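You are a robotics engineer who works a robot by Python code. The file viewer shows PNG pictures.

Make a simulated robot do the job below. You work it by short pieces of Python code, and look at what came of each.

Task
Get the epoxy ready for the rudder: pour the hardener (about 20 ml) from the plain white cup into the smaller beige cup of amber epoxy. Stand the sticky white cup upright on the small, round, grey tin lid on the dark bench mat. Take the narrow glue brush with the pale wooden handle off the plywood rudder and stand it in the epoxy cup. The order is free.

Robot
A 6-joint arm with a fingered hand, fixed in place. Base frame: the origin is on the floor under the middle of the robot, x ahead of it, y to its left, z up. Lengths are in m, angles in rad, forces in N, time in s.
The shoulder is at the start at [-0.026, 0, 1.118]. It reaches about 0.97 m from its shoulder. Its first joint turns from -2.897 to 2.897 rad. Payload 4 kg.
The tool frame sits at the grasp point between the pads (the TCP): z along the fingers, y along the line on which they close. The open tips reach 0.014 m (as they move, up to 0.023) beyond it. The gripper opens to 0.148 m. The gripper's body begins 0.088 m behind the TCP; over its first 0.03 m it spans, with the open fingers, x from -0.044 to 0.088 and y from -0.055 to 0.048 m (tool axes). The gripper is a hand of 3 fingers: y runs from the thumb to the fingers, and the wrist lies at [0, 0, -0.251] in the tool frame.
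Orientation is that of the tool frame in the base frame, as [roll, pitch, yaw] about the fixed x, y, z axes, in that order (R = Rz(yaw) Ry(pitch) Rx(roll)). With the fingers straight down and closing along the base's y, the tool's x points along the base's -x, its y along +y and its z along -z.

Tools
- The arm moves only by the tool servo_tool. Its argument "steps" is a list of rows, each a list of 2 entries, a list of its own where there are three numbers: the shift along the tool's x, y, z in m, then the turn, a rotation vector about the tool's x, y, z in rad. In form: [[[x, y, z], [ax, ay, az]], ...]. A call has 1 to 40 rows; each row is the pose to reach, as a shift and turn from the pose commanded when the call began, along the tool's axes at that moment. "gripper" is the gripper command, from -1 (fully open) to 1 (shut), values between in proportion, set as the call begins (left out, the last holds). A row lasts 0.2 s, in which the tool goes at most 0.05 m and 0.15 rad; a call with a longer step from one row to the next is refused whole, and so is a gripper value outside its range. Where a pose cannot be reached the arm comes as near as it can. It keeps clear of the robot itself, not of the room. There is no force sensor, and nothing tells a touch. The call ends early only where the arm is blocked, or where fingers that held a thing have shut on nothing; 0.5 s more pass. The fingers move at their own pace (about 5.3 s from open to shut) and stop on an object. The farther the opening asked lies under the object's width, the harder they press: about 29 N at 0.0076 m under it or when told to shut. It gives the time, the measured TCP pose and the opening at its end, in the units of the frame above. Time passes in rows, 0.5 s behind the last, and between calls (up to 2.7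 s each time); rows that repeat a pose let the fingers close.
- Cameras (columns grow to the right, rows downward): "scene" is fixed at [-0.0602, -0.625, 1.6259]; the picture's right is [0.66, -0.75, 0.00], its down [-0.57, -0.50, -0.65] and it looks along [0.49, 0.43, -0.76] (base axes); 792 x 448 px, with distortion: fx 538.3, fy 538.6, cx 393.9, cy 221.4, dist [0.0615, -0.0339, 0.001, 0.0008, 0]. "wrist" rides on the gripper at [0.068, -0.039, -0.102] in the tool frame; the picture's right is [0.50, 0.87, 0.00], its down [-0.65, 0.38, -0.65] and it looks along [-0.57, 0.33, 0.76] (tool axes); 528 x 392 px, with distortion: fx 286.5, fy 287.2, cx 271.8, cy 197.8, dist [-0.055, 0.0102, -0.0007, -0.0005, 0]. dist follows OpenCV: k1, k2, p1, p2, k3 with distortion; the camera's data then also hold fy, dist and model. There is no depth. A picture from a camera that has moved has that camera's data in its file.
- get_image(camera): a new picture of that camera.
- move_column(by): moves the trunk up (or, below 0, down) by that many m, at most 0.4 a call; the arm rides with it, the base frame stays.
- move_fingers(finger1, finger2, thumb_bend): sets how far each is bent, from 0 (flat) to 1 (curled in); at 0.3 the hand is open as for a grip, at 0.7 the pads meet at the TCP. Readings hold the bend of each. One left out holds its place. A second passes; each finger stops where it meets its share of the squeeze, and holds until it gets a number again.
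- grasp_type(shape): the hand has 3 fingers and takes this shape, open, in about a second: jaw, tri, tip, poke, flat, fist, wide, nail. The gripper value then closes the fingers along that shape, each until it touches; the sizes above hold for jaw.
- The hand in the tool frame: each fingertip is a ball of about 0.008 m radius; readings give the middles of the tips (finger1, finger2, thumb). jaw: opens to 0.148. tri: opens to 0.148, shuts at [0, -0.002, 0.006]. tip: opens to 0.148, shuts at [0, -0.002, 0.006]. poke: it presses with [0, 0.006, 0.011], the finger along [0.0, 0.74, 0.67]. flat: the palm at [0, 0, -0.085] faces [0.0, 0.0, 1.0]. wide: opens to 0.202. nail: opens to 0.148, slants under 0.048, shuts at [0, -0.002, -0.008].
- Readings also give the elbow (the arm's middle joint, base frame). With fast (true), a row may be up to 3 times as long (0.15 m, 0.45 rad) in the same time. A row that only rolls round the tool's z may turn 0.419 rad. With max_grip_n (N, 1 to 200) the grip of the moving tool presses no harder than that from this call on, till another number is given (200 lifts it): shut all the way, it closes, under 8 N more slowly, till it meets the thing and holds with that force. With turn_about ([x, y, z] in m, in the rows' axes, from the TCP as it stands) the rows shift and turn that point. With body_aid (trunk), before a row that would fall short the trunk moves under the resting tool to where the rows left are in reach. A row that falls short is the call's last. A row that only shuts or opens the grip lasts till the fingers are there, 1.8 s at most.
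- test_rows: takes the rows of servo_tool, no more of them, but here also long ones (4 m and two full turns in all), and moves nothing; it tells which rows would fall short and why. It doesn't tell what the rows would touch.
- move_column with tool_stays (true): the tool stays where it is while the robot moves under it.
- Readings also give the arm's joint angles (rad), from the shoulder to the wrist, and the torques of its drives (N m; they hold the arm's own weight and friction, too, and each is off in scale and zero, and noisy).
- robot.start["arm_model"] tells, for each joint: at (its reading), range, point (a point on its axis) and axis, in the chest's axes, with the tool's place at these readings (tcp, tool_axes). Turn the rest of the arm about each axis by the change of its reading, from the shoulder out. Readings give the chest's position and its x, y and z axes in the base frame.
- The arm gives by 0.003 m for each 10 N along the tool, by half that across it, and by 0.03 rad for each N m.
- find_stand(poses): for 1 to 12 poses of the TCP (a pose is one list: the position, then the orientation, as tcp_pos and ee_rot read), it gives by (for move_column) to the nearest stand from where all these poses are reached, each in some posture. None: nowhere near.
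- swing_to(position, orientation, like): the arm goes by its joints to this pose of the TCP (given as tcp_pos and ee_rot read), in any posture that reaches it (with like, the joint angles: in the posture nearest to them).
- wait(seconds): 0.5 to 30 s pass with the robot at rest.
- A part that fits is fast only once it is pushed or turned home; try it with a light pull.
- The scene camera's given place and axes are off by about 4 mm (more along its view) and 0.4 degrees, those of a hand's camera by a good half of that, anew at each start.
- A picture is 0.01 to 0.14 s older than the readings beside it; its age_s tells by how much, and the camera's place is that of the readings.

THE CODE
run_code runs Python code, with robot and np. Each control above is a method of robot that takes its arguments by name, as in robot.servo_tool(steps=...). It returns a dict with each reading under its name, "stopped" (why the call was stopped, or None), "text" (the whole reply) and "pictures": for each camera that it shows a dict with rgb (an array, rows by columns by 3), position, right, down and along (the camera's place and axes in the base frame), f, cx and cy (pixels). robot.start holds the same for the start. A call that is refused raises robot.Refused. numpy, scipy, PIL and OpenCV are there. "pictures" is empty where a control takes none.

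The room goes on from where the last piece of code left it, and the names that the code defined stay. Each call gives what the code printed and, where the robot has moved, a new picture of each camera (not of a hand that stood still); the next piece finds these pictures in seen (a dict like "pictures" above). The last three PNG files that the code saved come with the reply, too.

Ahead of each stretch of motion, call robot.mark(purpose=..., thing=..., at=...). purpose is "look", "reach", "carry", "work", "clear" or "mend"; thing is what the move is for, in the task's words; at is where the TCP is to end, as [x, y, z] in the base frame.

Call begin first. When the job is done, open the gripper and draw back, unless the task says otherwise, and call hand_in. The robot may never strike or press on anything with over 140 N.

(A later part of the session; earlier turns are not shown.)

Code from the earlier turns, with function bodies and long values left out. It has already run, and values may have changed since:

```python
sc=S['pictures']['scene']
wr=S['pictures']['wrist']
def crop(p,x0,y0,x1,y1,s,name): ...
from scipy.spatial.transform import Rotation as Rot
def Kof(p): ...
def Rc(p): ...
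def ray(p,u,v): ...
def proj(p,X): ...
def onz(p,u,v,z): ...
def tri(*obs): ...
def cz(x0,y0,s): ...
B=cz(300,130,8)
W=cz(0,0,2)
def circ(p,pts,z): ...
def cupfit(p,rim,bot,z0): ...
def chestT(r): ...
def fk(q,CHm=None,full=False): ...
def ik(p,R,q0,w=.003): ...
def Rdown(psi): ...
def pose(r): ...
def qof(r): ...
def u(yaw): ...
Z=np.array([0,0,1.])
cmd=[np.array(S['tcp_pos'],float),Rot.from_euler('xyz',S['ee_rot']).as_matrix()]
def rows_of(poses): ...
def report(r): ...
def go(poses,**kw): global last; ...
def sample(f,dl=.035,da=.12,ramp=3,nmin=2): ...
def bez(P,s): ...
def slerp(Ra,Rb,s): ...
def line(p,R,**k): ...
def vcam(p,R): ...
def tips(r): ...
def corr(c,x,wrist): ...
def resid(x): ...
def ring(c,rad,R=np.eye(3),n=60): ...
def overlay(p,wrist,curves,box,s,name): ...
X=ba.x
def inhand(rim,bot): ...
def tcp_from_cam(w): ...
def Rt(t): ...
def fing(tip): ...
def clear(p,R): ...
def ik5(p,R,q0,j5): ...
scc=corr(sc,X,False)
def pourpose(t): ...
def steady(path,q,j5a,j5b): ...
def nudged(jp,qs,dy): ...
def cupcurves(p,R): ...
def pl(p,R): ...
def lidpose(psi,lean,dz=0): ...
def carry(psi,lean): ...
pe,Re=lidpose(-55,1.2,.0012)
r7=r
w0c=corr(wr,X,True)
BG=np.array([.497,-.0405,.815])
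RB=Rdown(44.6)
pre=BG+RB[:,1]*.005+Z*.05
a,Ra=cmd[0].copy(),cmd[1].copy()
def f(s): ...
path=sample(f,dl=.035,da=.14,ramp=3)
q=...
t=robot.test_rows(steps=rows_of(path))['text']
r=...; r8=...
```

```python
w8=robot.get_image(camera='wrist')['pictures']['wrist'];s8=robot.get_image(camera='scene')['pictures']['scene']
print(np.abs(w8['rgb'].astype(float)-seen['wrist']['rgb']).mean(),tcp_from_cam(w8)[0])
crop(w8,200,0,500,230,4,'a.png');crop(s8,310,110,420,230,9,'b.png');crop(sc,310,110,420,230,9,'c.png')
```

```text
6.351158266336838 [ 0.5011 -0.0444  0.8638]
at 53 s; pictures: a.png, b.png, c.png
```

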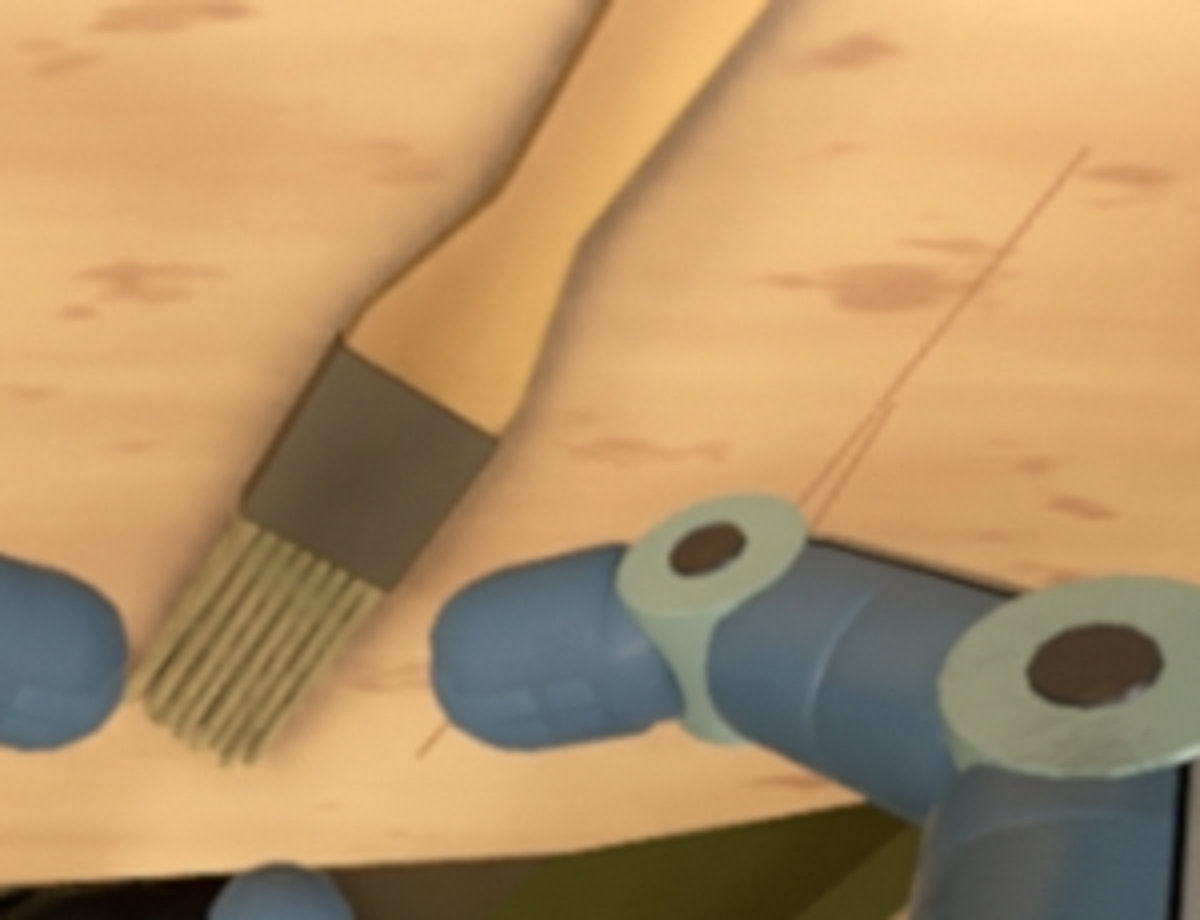

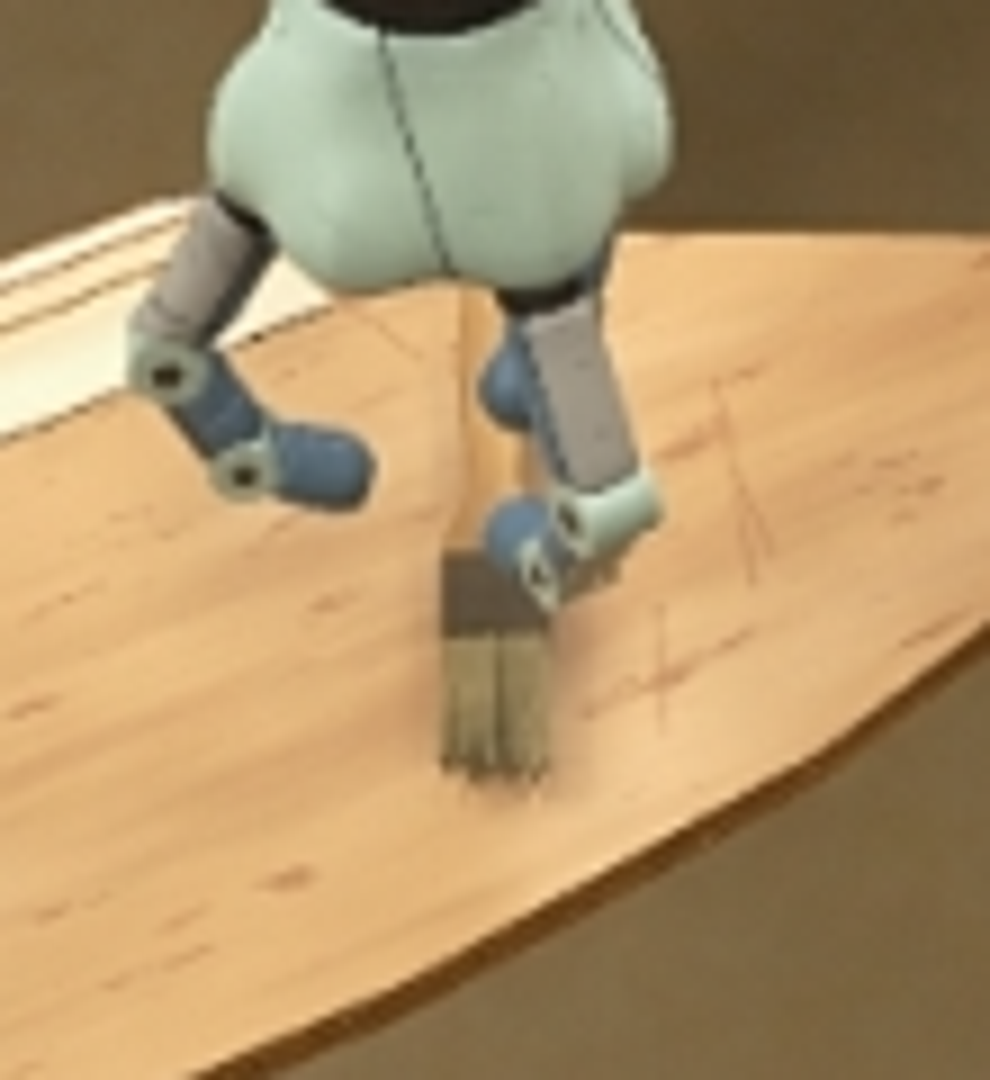

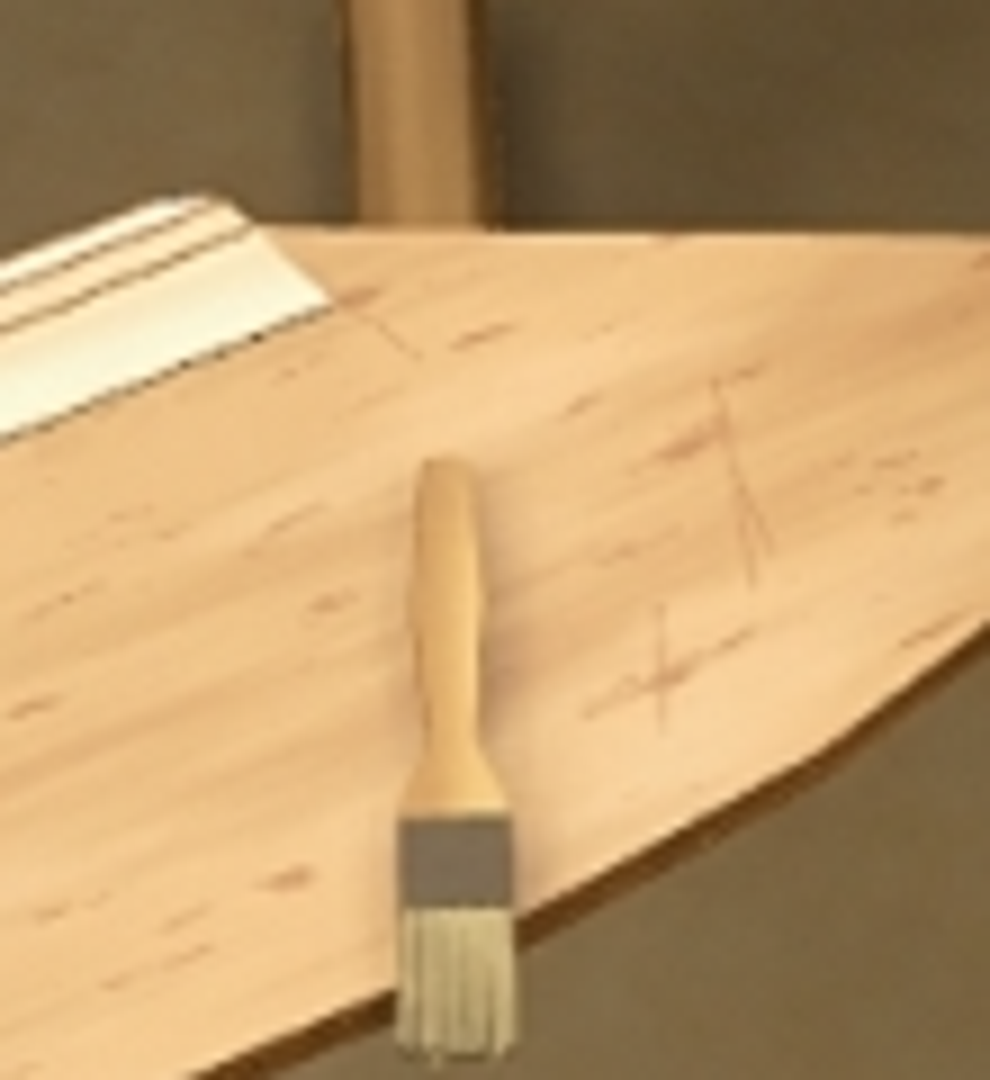

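```python
W8=cz(200,0,4);S8=cz(310,110,9);Wz=cz(200,0,8);w8c=corr(w8,X,True)
print('pencil top',tri((scc,*S8(714,378)),(w8c,*W8(1087,148))),tri((w0c,*Wz(355,885)),(w8c,*W8(1087,148))))
print('pencil low',tri((scc,*S8(663,738)),(w8c,*W8(418,756))),tri((w0c,*Wz(222,160)),(w8c,*W8(418,756))))
print('knot',tri((scc,*S8(685,446)),(w8c,*W8(888,287))),tri((w0c,*Wz(355,755)),(w8c,*W8(888,287))))
print('knot2',tri((scc,*S8(333,602)),(w8c,*W8(130,280))),tri((w0c,*Wz(762,340)),(w8c,*W8(130,280))))
print('ferrule',tri((scc,*S8(442,550)),(w8c,*W8(344,346))),tri((scc,*S8(442,635)),(w8c,*W8(243,513))),tri((scc,*S8(551,633)),(w8c,*W8(391,591))))
pts={n:onz(w8c,*W8(*q),z) for n,(q,z) in dict(f0l=((344,346),.824),f0r=((499,440),.824),f1l=((243,513),.824),f1r=((391,591),.824),nl=((497,190),.82),nr=((580,247),.82),hl=((603,2),.82),hr=((770,2),.82),el=((135,705),.82),er=((258,762),.82)).items()}
for n,p in pts.items():print(n,p,RB.T@(p-BG))
```

```text
pencil top (array([ 0.6102, -0.0219,  0.8111]), [0.0, 0.0]) (array([ 0.6107, -0.0229,  0.8086]), [0.0009, 0.0009])
pencil low (array([ 0.5108, -0.095 ,  0.8117]), [0.0, 0.0]) (array([ 0.5106, -0.0963,  0.8101]), [0.0001, 0.0001])
knot (array([ 0.5867, -0.0333,  0.8116]), [0.0003, 0.0003]) (array([ 0.5874, -0.0344,  0.8085]), [0.0003, 0.0003])
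knot2 (array([ 0.491 , -0.0071,  0.8125]), [0.0008, 0.0008]) (array([ 0.4899, -0.0075,  0.8094]), [0.0001, 0.0001])
ferrule (array([ 0.5158, -0.0199,  0.8197]), [0.0004, 0.0004]) (array([ 0.4962, -0.0391,  0.819 ]), [0.0001, 0.0001]) (array([ 0.5137, -0.0573,  0.8186]), [0.0001, 0.0001])
f0l [ 0.5157 -0.0182  0.824 ] [ 0.029  -0.0028 -0.009 ]
f0r [ 0.5324 -0.0354  0.824 ] [ 0.0288  0.0212 -0.009 ]
f1l [ 0.497  -0.0367  0.824 ] [ 0.0027 -0.0027 -0.009 ]
f1r [ 0.514 -0.054  0.824] [ 0.0026  0.0215 -0.009 ]
nl [ 0.5373 -0.0064  0.82  ] [ 0.0527  0.004  -0.005 ]
nr [ 0.546  -0.0153  0.82  ] [ 0.0526  0.0165 -0.005 ]
hl [0.5514 0.0095 0.82  ] [ 0.0739  0.0026 -0.005 ]
hr [0.569 0.005 0.82 ] [ 0.0833  0.0182 -0.005 ]
el [ 0.47   -0.0661  0.82  ] [-0.0372 -0.0007 -0.005 ]
er [ 0.4856 -0.0825  0.82  ] [-0.0376  0.0219 -0.005 ]
at 53 s; pictures: none, as the robot has not moved
```

```python
pts={n:onz(w8c,*W8(*q),z) for n,(q,z) in dict(f0l=((344,346),.8193),f0r=((499,440),.8193),f1l=((243,513),.8193),f1r=((391,591),.8193),nl=((497,190),.8158),nr=((580,247),.8158),hl=((603,2),.8158),hr=((770,2),.8158),el=((135,705),.8155),er=((258,762),.8155)).items()}
for n in ('e','f1','f0','n','h'):print(n,RB.T@((pts[n+'l']+pts[n+'r'])/2-BG))
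BG2=BG+RB@np.array([.087,.0117,0]);BG2[2]=.8115
pe=BG2+RB[:,1]*.0065+Z*.017
a=cmd[0].copy()
path=sample(lambda s:(bez([a,pe+Z*.035,pe],s),RB),dl=.022,ramp=3)
robot.mark(purpose='reach',thing='narrow glue brush on the rudder',at=(BG2+RB[:,1]*.0065).tolist())
r=go(path,gripper=.4);r9=r
```

```text
e [-0.0407  0.0119 -0.0005]
f1 [ 0.0005  0.0108 -0.0043]
f0 [ 0.0276  0.0106 -0.0043]
n [ 0.0522  0.0115 -0.0008]
h [ 0.0788  0.0117 -0.0008]
t 54.6 stop None p [0.5708 0.0075 0.8278] err [-0.0009 -0.0001 -0.0007] rerr [-0.0002  0.0068 -0.0004] w 0.0466 q [-0.012, 0.827, 0.0, 1.403, -0.002, 0.775, 0.806] tips [[0.0264, 0.0149, -0.0079], [-0.0252, 0.0144, -0.0078], [0.0003, -0.03, -0.0078]]
at 55 s; pictures: scene, wrist
```

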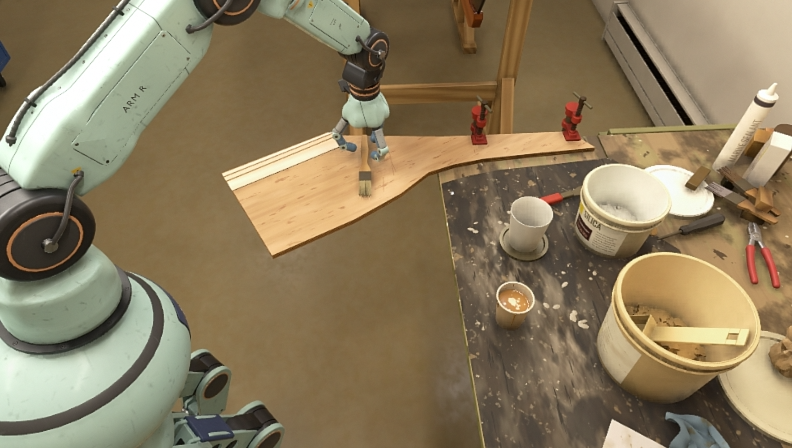

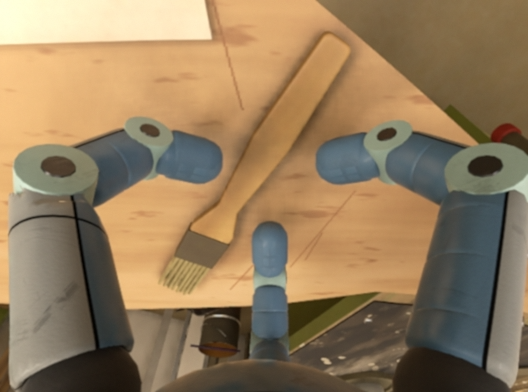

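```python
w9=seen['wrist'];w9c=corr(w9,X,True);p,R=tcp_from_cam(w9);print(p)
cv=[ring([*(p+R@np.array(t))[:2],.8158],.008,n=20) for t in r9['fingertips']]+[np.array([BG2+Z*.004+RB[:,0]*x for x in np.arange(-.13,.061,.01)])]
overlay(w9,True,cv,(140,10,400,310),4,'a.png')
```

```text
[0.5714 0.0076 0.8266]
at 55 s; pictures: a.png
```

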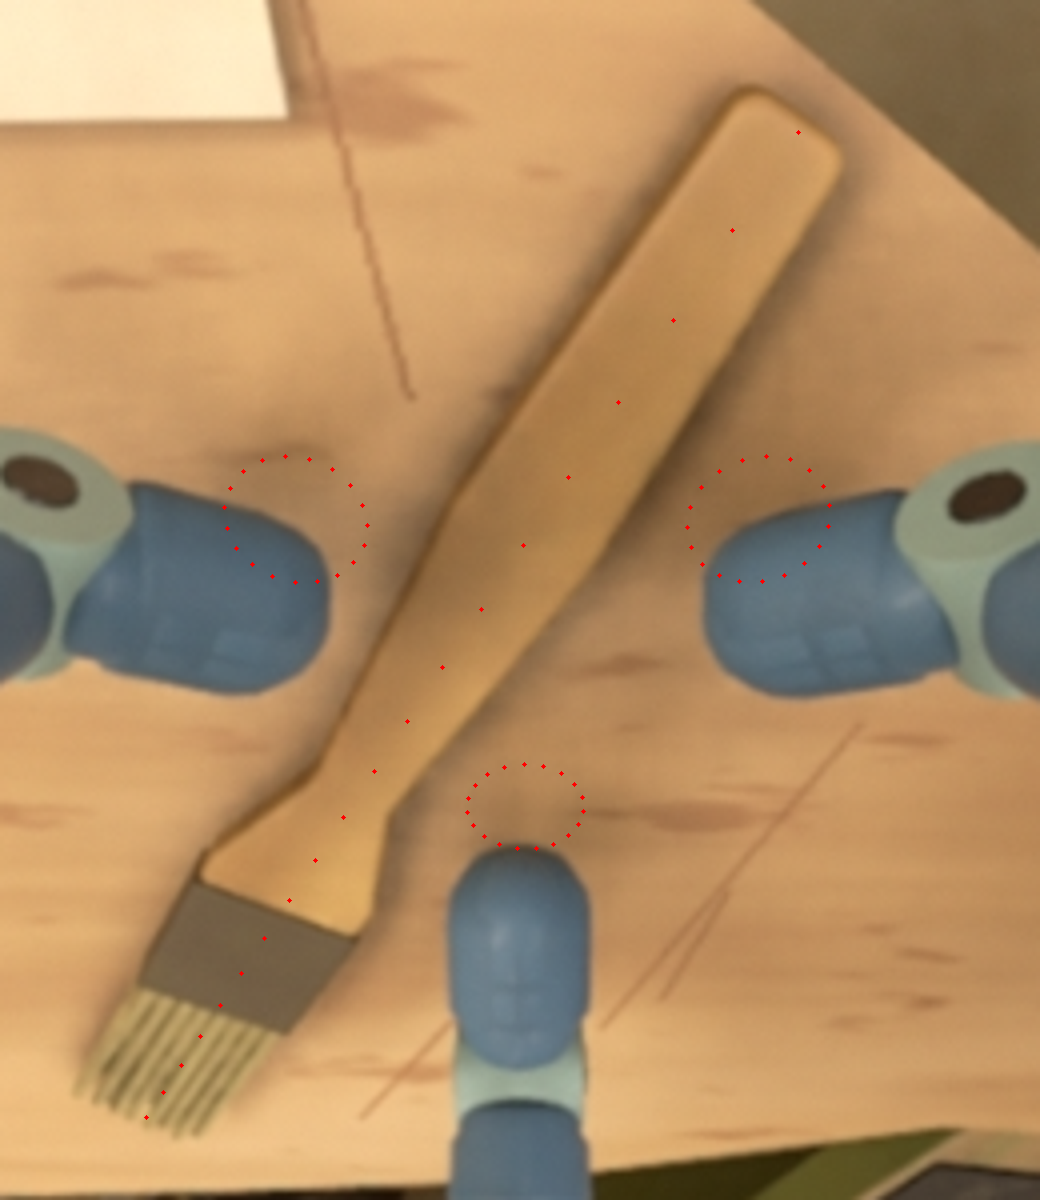

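```python
W9=cz(140,10,4)
print(tri((w9c,*W9(862,722)),(w8c,*W8(1087,148))),tri((w9c,*W9(360,1118)),(w8c,*W8(418,756))),tri((w9c,*W9(705,817)),(w8c,*W8(888,287))))
print(tri((w9c,*W9(862,722)),(scc,*S8(714,378))),tri((w9c,*W9(412,400)),(scc,*S8(421,360))),tri((w9c,*W9(412,400)),(w0c,*Wz(735,848))))
print('ferrule',tri((w9c,*W9(197,880)),(w8c,*W8(344,346))),tri((w9c,*W9(357,939)),(w8c,*W8(499,440))),tri((w9c,*W9(288,1035)),(w8c,*W8(391,591))))
```

```text
(array([ 0.6106, -0.0221,  0.8102]), [0.0002, 0.0002]) (array([ 0.5107, -0.0947,  0.8118]), [0.0002, 0.0002]) (array([ 0.5869, -0.0337,  0.8105]), [0.0, 0.0])
(array([ 0.6105, -0.0215,  0.8106]), [0.0001, 0.0001]) (array([0.567 , 0.0371, 0.8109]), [0.0004, 0.0004]) (array([0.5666, 0.0363, 0.8089]), [0.0004, 0.0004])
ferrule (array([ 0.5152, -0.0199,  0.8183]), [0.0004, 0.0004]) (array([ 0.5327, -0.038 ,  0.8182]), [0.0002, 0.0002]) (array([ 0.5135, -0.0566,  0.8193]), [0.0002, 0.0002])
at 55 s; pictures: none, as the robot has not moved
```

```python
pg=cmd[0]+RB[:,0]*.006;pg[2]=.8115
r=go(line(pg,RB,dl=.008,ramp=2))
r=go([(pg,RB)],gripper=1,max_grip_n=5);r10=r;print(r['joint torques'],r9['joint torques'])
```

```text
t 55.9 stop None p [0.5759 0.011  0.8112] err [-0.0001 -0.0008 -0.0003] rerr [-0.0003  0.004  -0.0004] w 0.0467 q [-0.019, 0.866, 0.0, 1.375, -0.003, 0.763, 0.813] tips [[0.0264, 0.0149, -0.0079], [-0.0252, 0.0144, -0.0078], [0.0003, -0.03, -0.0078]]
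t 56.6 stop None p [0.5756 0.0112 0.8107] err [-0.0004 -0.0006 -0.0008] rerr [ 0.0012  0.0054 -0.0004] w 0.0372 q [-0.019, 0.867, 0.0, 1.375, -0.003, 0.763, 0.813] tips [[0.0189, 0.0114, -0.011], [-0.0194, 0.0111, -0.0109], [-0.0005, -0.0259, -0.0099]]
[-0.64, -27.44, -0.06, -5.86, -0.04, 0.09, 0.0] [-0.61, -27.72, -0.12, -5.27, 0.07, 0.05, 0.04]
at 57 s; pictures: scene, wrist
```

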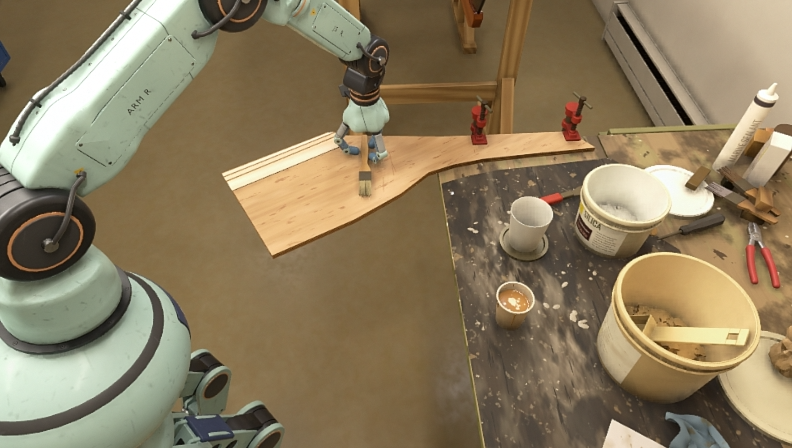

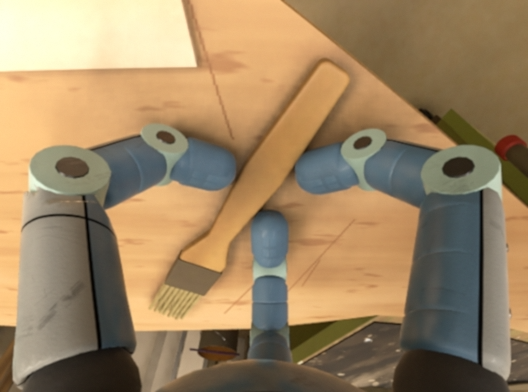

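```python
w10=robot.get_image(camera='wrist')['pictures']['wrist'];s10=robot.get_image(camera='scene')['pictures']['scene']
crop(w10,130,100,410,330,4,'a.png');crop(s10,320,110,410,205,11,'b.png');print(r10['text'],tcp_from_cam(w10)[0])
```

```text
time_s: 56.6
tcp_pos: [0.5756, 0.0112, 0.8107]
ee_rot: [-3.137, 0.003, 0.778]
width: 0.0372
shape: nail
bend: [0.69, 0.68, 0.53]
fingertips: [[0.0189, 0.0114, -0.011], [-0.0194, 0.0111, -0.0109], [-0.0005, -0.0259, -0.0099]]
joint angles: [-0.019, 0.867, 0.0, 1.375, -0.003, 0.763, 0.813]
joint torques: [-0.64, -27.44, -0.06, -5.86, -0.04, 0.09, 0.0]
elbow: [0.3106, 0.005, 1.2879]
joints allow a turn about the tool's z of: [2.094, -3.84]
trunk travel left (down, up): [-0.268, 0.048]
chest position: [-0.0564, 0.0, 1.1226]
chest axes: [[0.9903, 0.0, -0.1389], [0.0, 1.0, 0.0], [0.1389, 0.0, 0.9903]] [0.5757 0.0119 0.8104]
at 57 s; pictures: a.png, b.png
```

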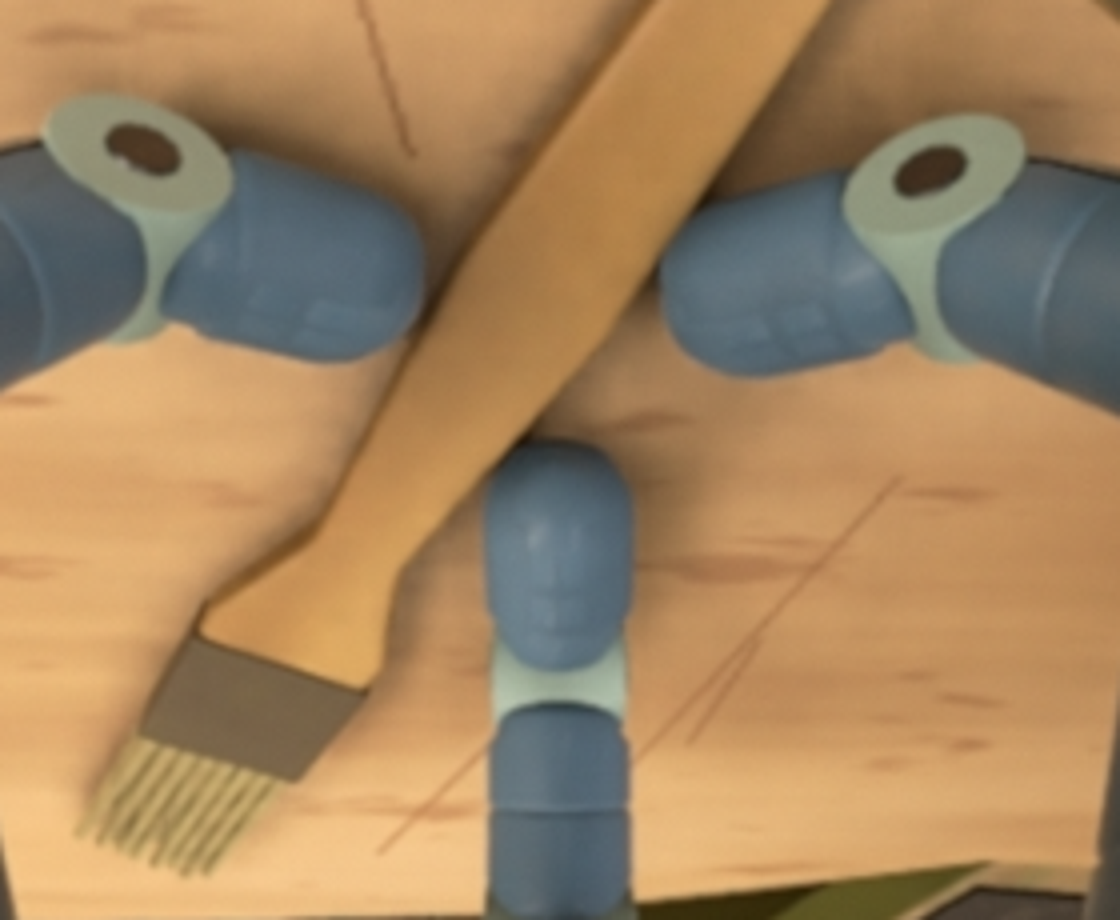

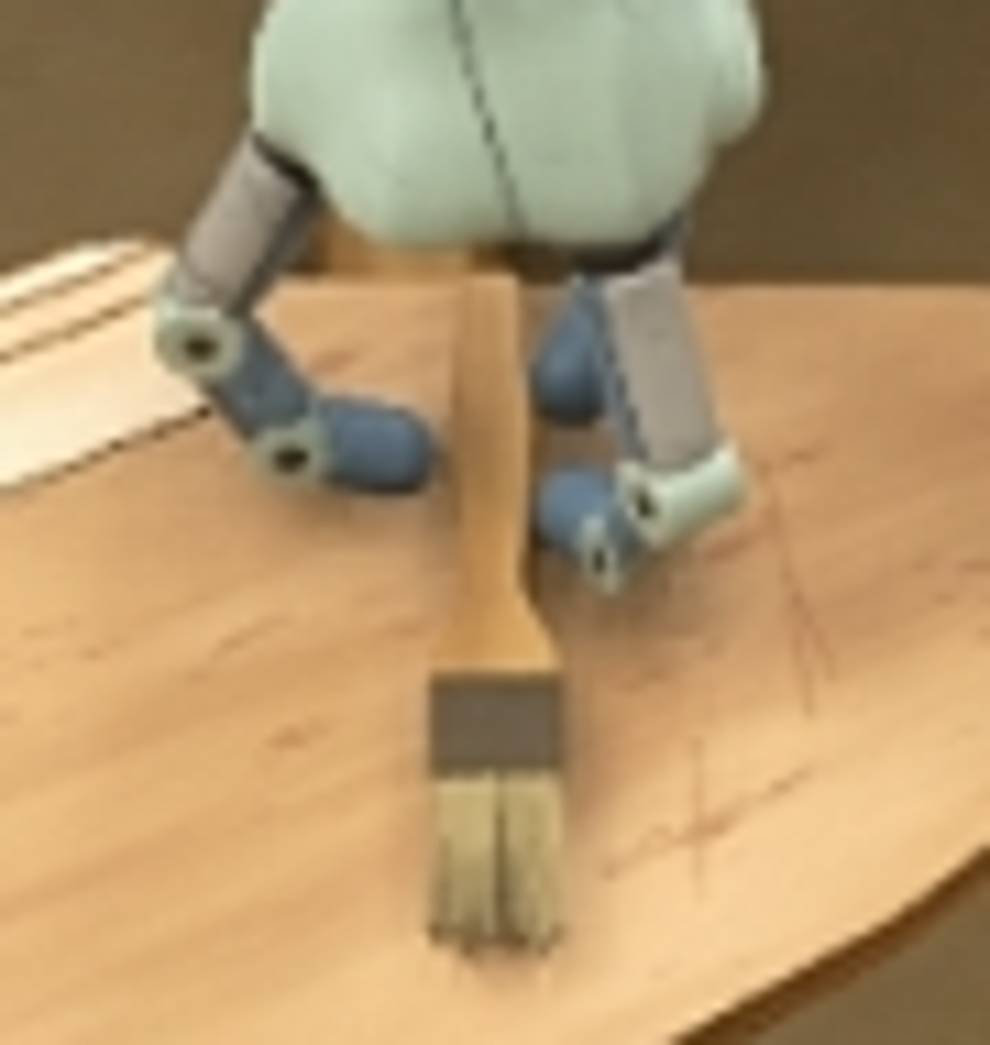

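```python
robot.mark(purpose='carry',thing='narrow glue brush into the epoxy cup',at=[.465,-.487,.93])
r=go([(pg+Z*.008*k,RB) for k in range(1,5)]);r11=r
crop(seen['scene'],320,100,410,205,10,'b.png');crop(seen['wrist'],120,30,410,350,3,'a.png')
```

```text
t 58.1 stop None p [0.5752 0.0131 0.8409] err [-0.0008  0.0013 -0.0026] rerr [-0.0003  0.004  -0.0004] w 0.0119 q [-0.021, 0.812, 0.0, 1.386, -0.003, 0.808, 0.815] tips [[0.0095, 0.0057, -0.0079], [-0.0071, 0.0054, -0.007], [0.0001, -0.0225, -0.0067]]
at 58 s; pictures: scene, wrist, b.png, a.png
```

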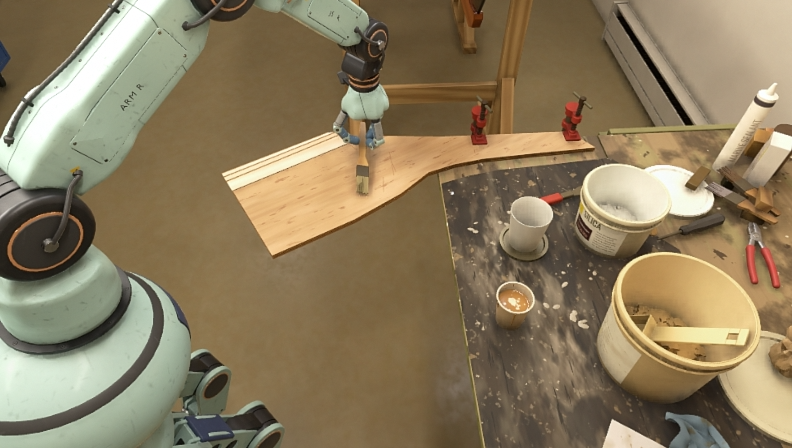

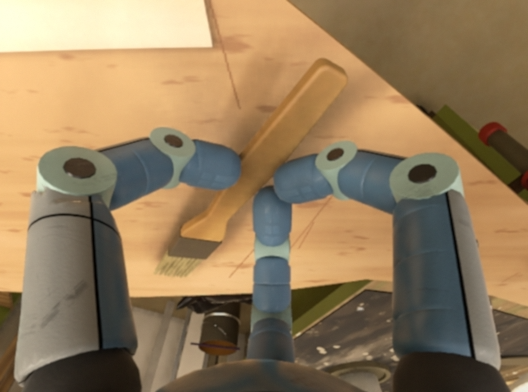

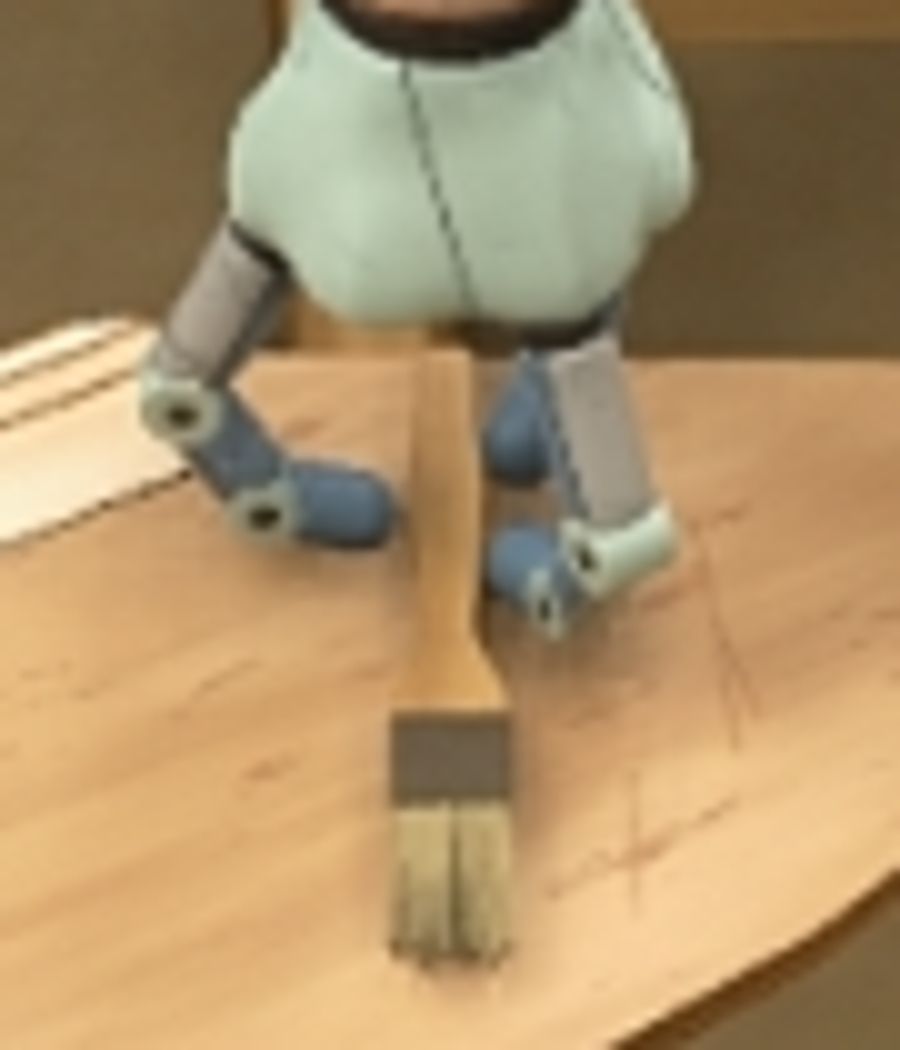

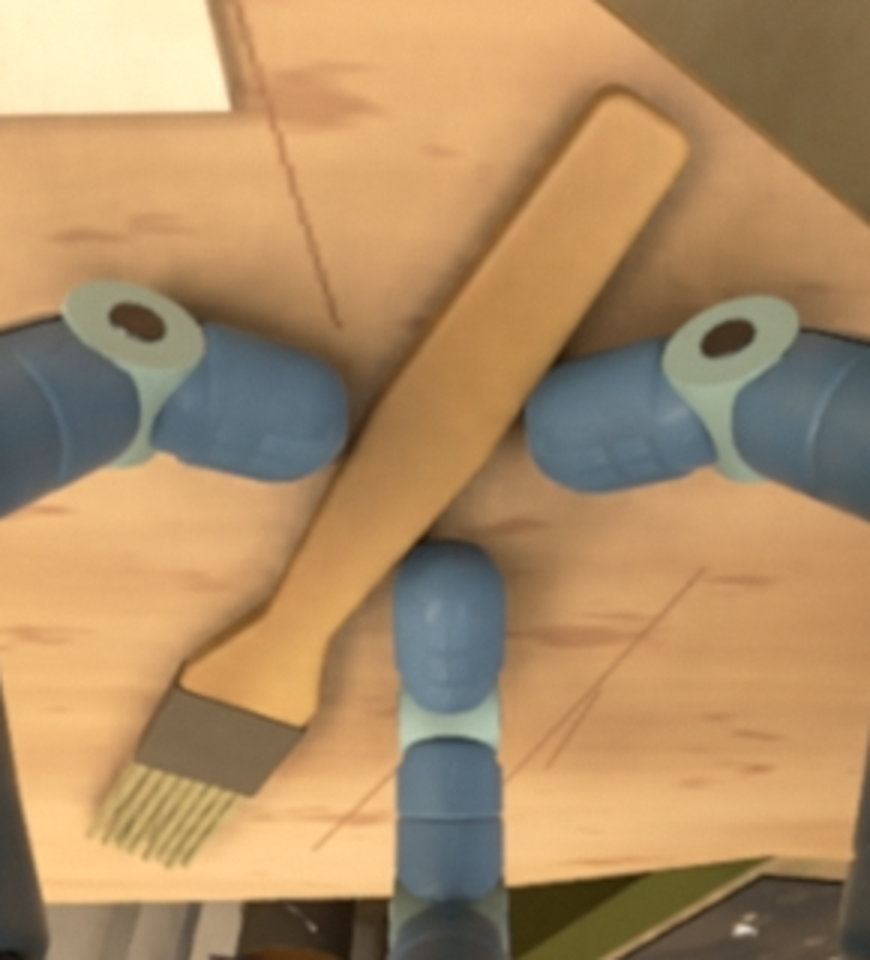

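```python
w11=robot.get_image(camera='wrist')['pictures']['wrist'];s11=robot.get_image(camera='scene')['pictures']['scene']
crop(w11,135,40,375,300,5,'a.png');crop(s11,320,100,410,205,11,'b.png')
```

```text
at 58 s; pictures: a.png, b.png
```

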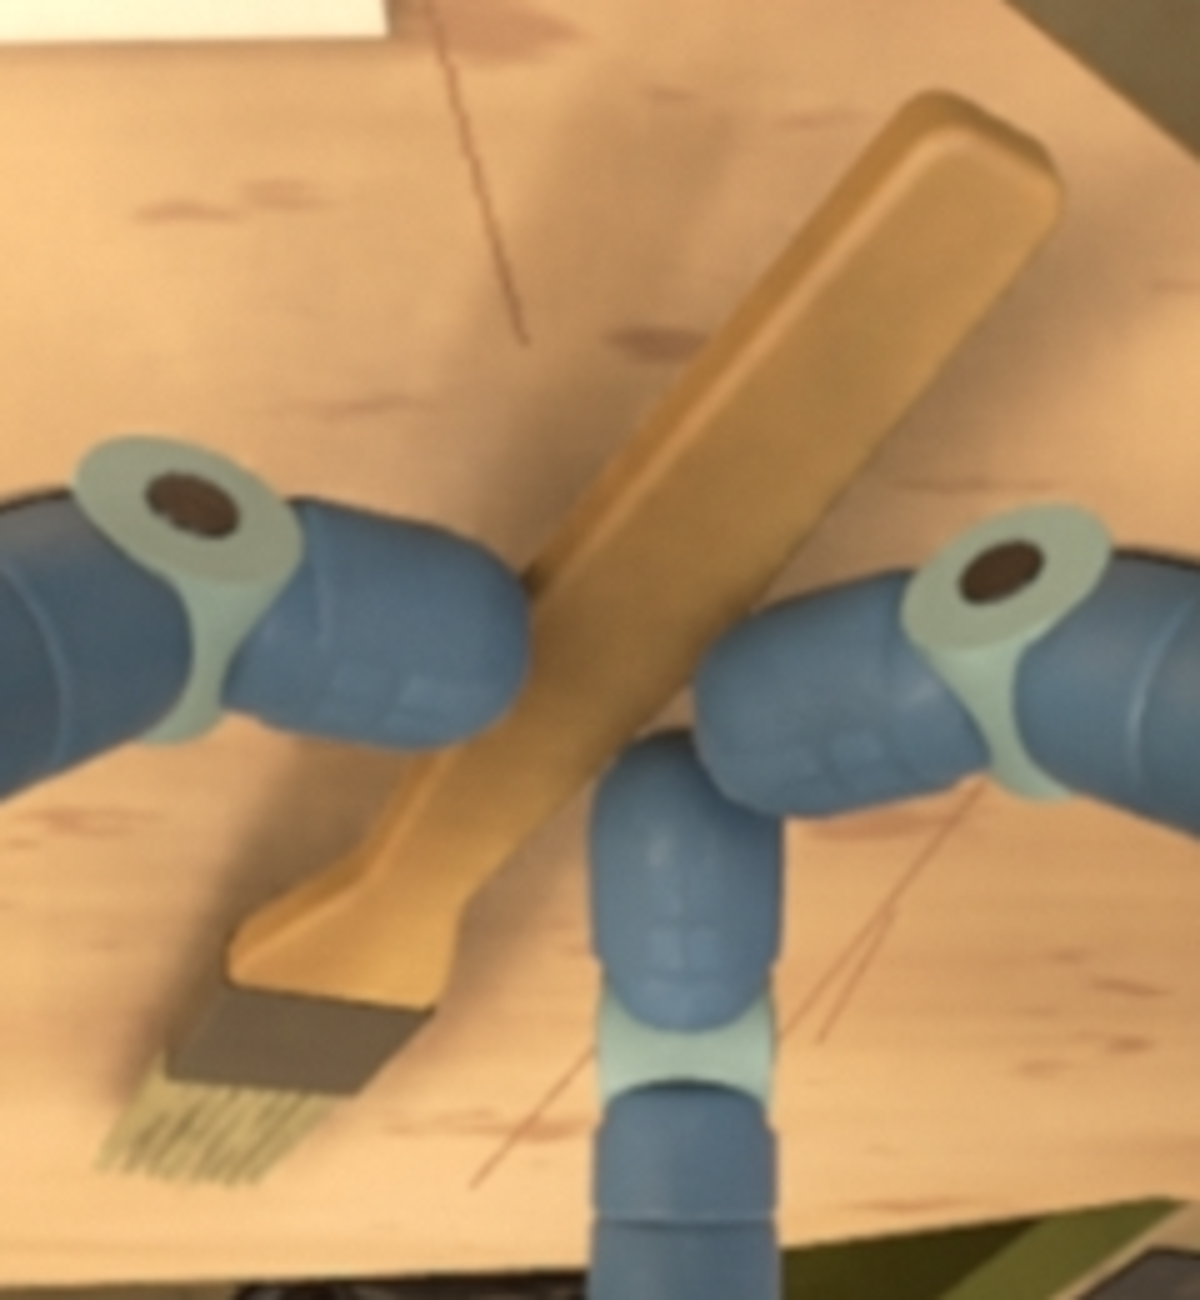

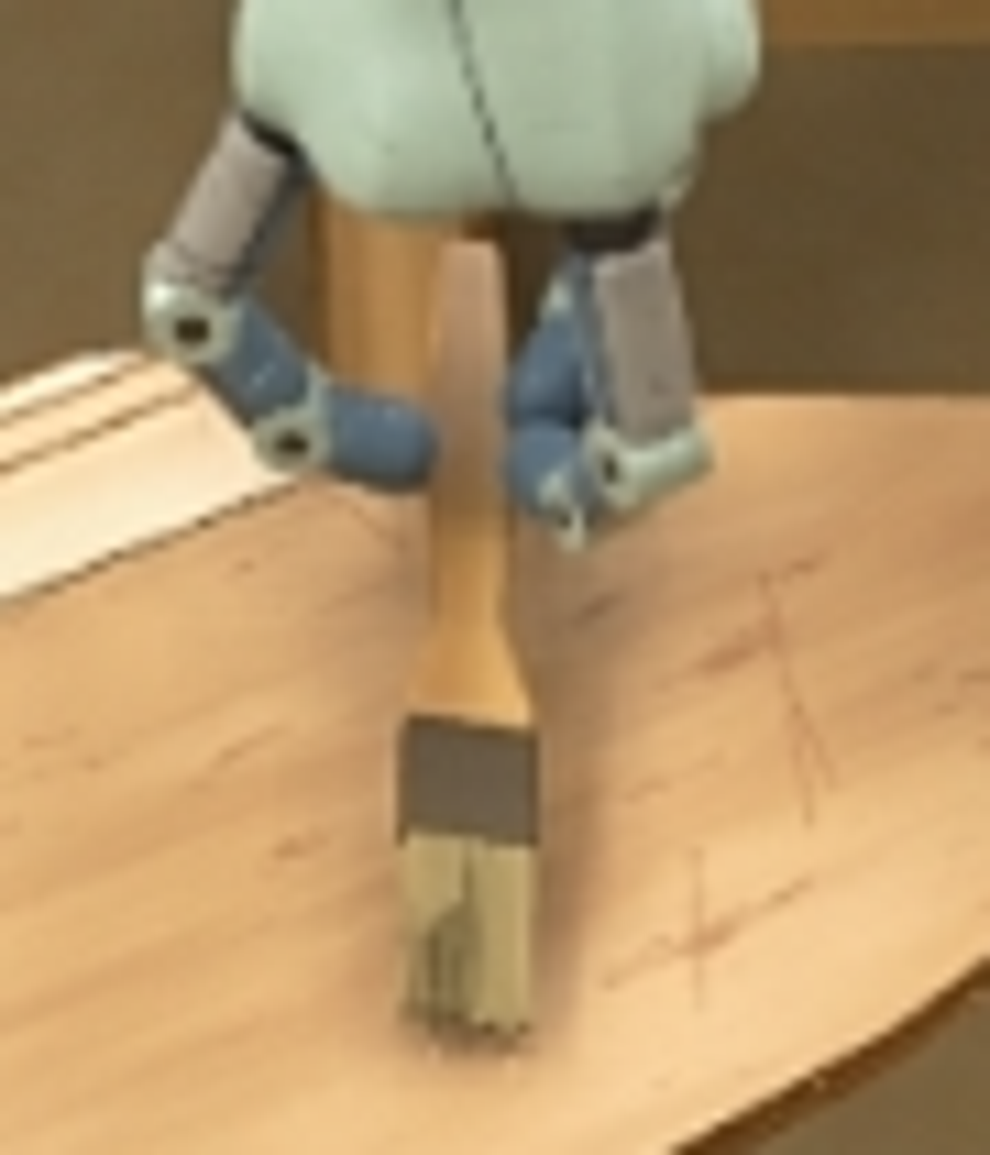

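```python
W11=cz(135,40,5);S11=cz(320,100,11);w11c=corr(w11,X,True);p,R=tcp_from_cam(w11);print(p)
for n,a,b in (('f0l',(228,982),(408,716)),('f0r',(435,1009),(538,727)),('f1l',(166,1078),(405,835)),('f1r',(358,1095),(536,847)),('end',(180,1180),(468,1045)),('tip',(1000,150),(470,240)),('neck',(415,895),(468,622))):
    P,e=tri((w11c,*W11(*a)),(scc,*S11(*b)));print(n,P,e,R.T@(P-p))
for n,q,z in (('f0l',(197,880),.8185),('f0r',(357,939),.8185),('f1l',(140,985),.8185),('f1r',(288,1035),.8185),('end',(140,1120),.815),('tip',(800,120),.817),('tl',(735,98),.816),('tr',(843,165),.816),('wl',(455,495),.815),('wr',(590,572),.815),('nl',(315,770),.815),('nr',(390,812),.815)):
    print(n,RB.T@(onz(w9c,*W9(*q),z)-BG2))
```

```text
[0.5743 0.0134 0.8418]
f0l [ 0.5135 -0.0159  0.8361] [0.0015, 0.0015] [-0.0638 -0.0218  0.0059]
f0r [ 0.5316 -0.0325  0.8305] [0.0016, 0.0016] [-0.0626  0.0028  0.0114]
f1l [ 0.4933 -0.0347  0.8316] [0.0012, 0.0012] [-0.0914 -0.0226  0.0104]
f1r [ 0.5115 -0.0513  0.8257] [0.0011, 0.0011] [-0.09    0.002   0.0163]
end [ 0.4705 -0.0723  0.8186] [0.001, 0.001] [-0.134  -0.0118  0.0235]
tip [0.6088 0.0576 0.8529] [0.0017, 0.0017] [ 0.0556 -0.0073 -0.0111]
neck [ 0.5398 -0.0073  0.8369] [0.001, 0.001] [-0.039  -0.0094  0.005 ]
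f0l [-0.0592 -0.014  -0.007 ]
f0r [-0.0594  0.0112 -0.007 ]
f1l [-0.0873 -0.0137 -0.007 ]
f1r [-0.0876  0.0115 -0.007 ]
end [-0.1323 -0.0007 -0.0035]
tip [ 0.0611 -0.001  -0.0055]
tl [ 0.0594 -0.0068 -0.0045]
tr [ 0.06    0.0051 -0.0045]
wl [ 0.0115 -0.0097 -0.0035]
wr [ 0.0107  0.0086 -0.0035]
nl [-0.0342 -0.0069 -0.0035]
nr [-0.0362  0.0052 -0.0035]
at 58 s; pictures: none, as the robot has not moved
```

```python
r=go(line(cmd[0]+[.012,-.02,.035],RB,dl=.015,ramp=2));r12=r
w12=robot.get_image(camera='wrist')['pictures']['wrist'];s12=robot.get_image(camera='scene')['pictures']['scene']
crop(w12,135,40,375,300,5,'a.png');crop(s12,330,90,420,195,11,'b.png');print(r['bend'],r11['bend'],r9['bend'],r8['bend'])
```

```text
t 59.4 stop None p [ 0.589  -0.0085  0.8784] err [ 0.001  -0.0003 -0.0001] rerr [ 0.0012  0.0054 -0.0004] w 0.0114 q [0.014, 0.782, 0.0, 1.323, 0.003, 0.901, 0.777] tips [[0.0068, 0.0061, -0.0091], [-0.0073, 0.0055, -0.0079], [0.0001, -0.0225, -0.0067]]
[0.74, 0.74, 0.56] [0.73, 0.74, 0.56] [0.62, 0.62, 0.51] [0.64, 0.65, 0.53]
at 59 s; pictures: scene, wrist, a.png, b.png
```

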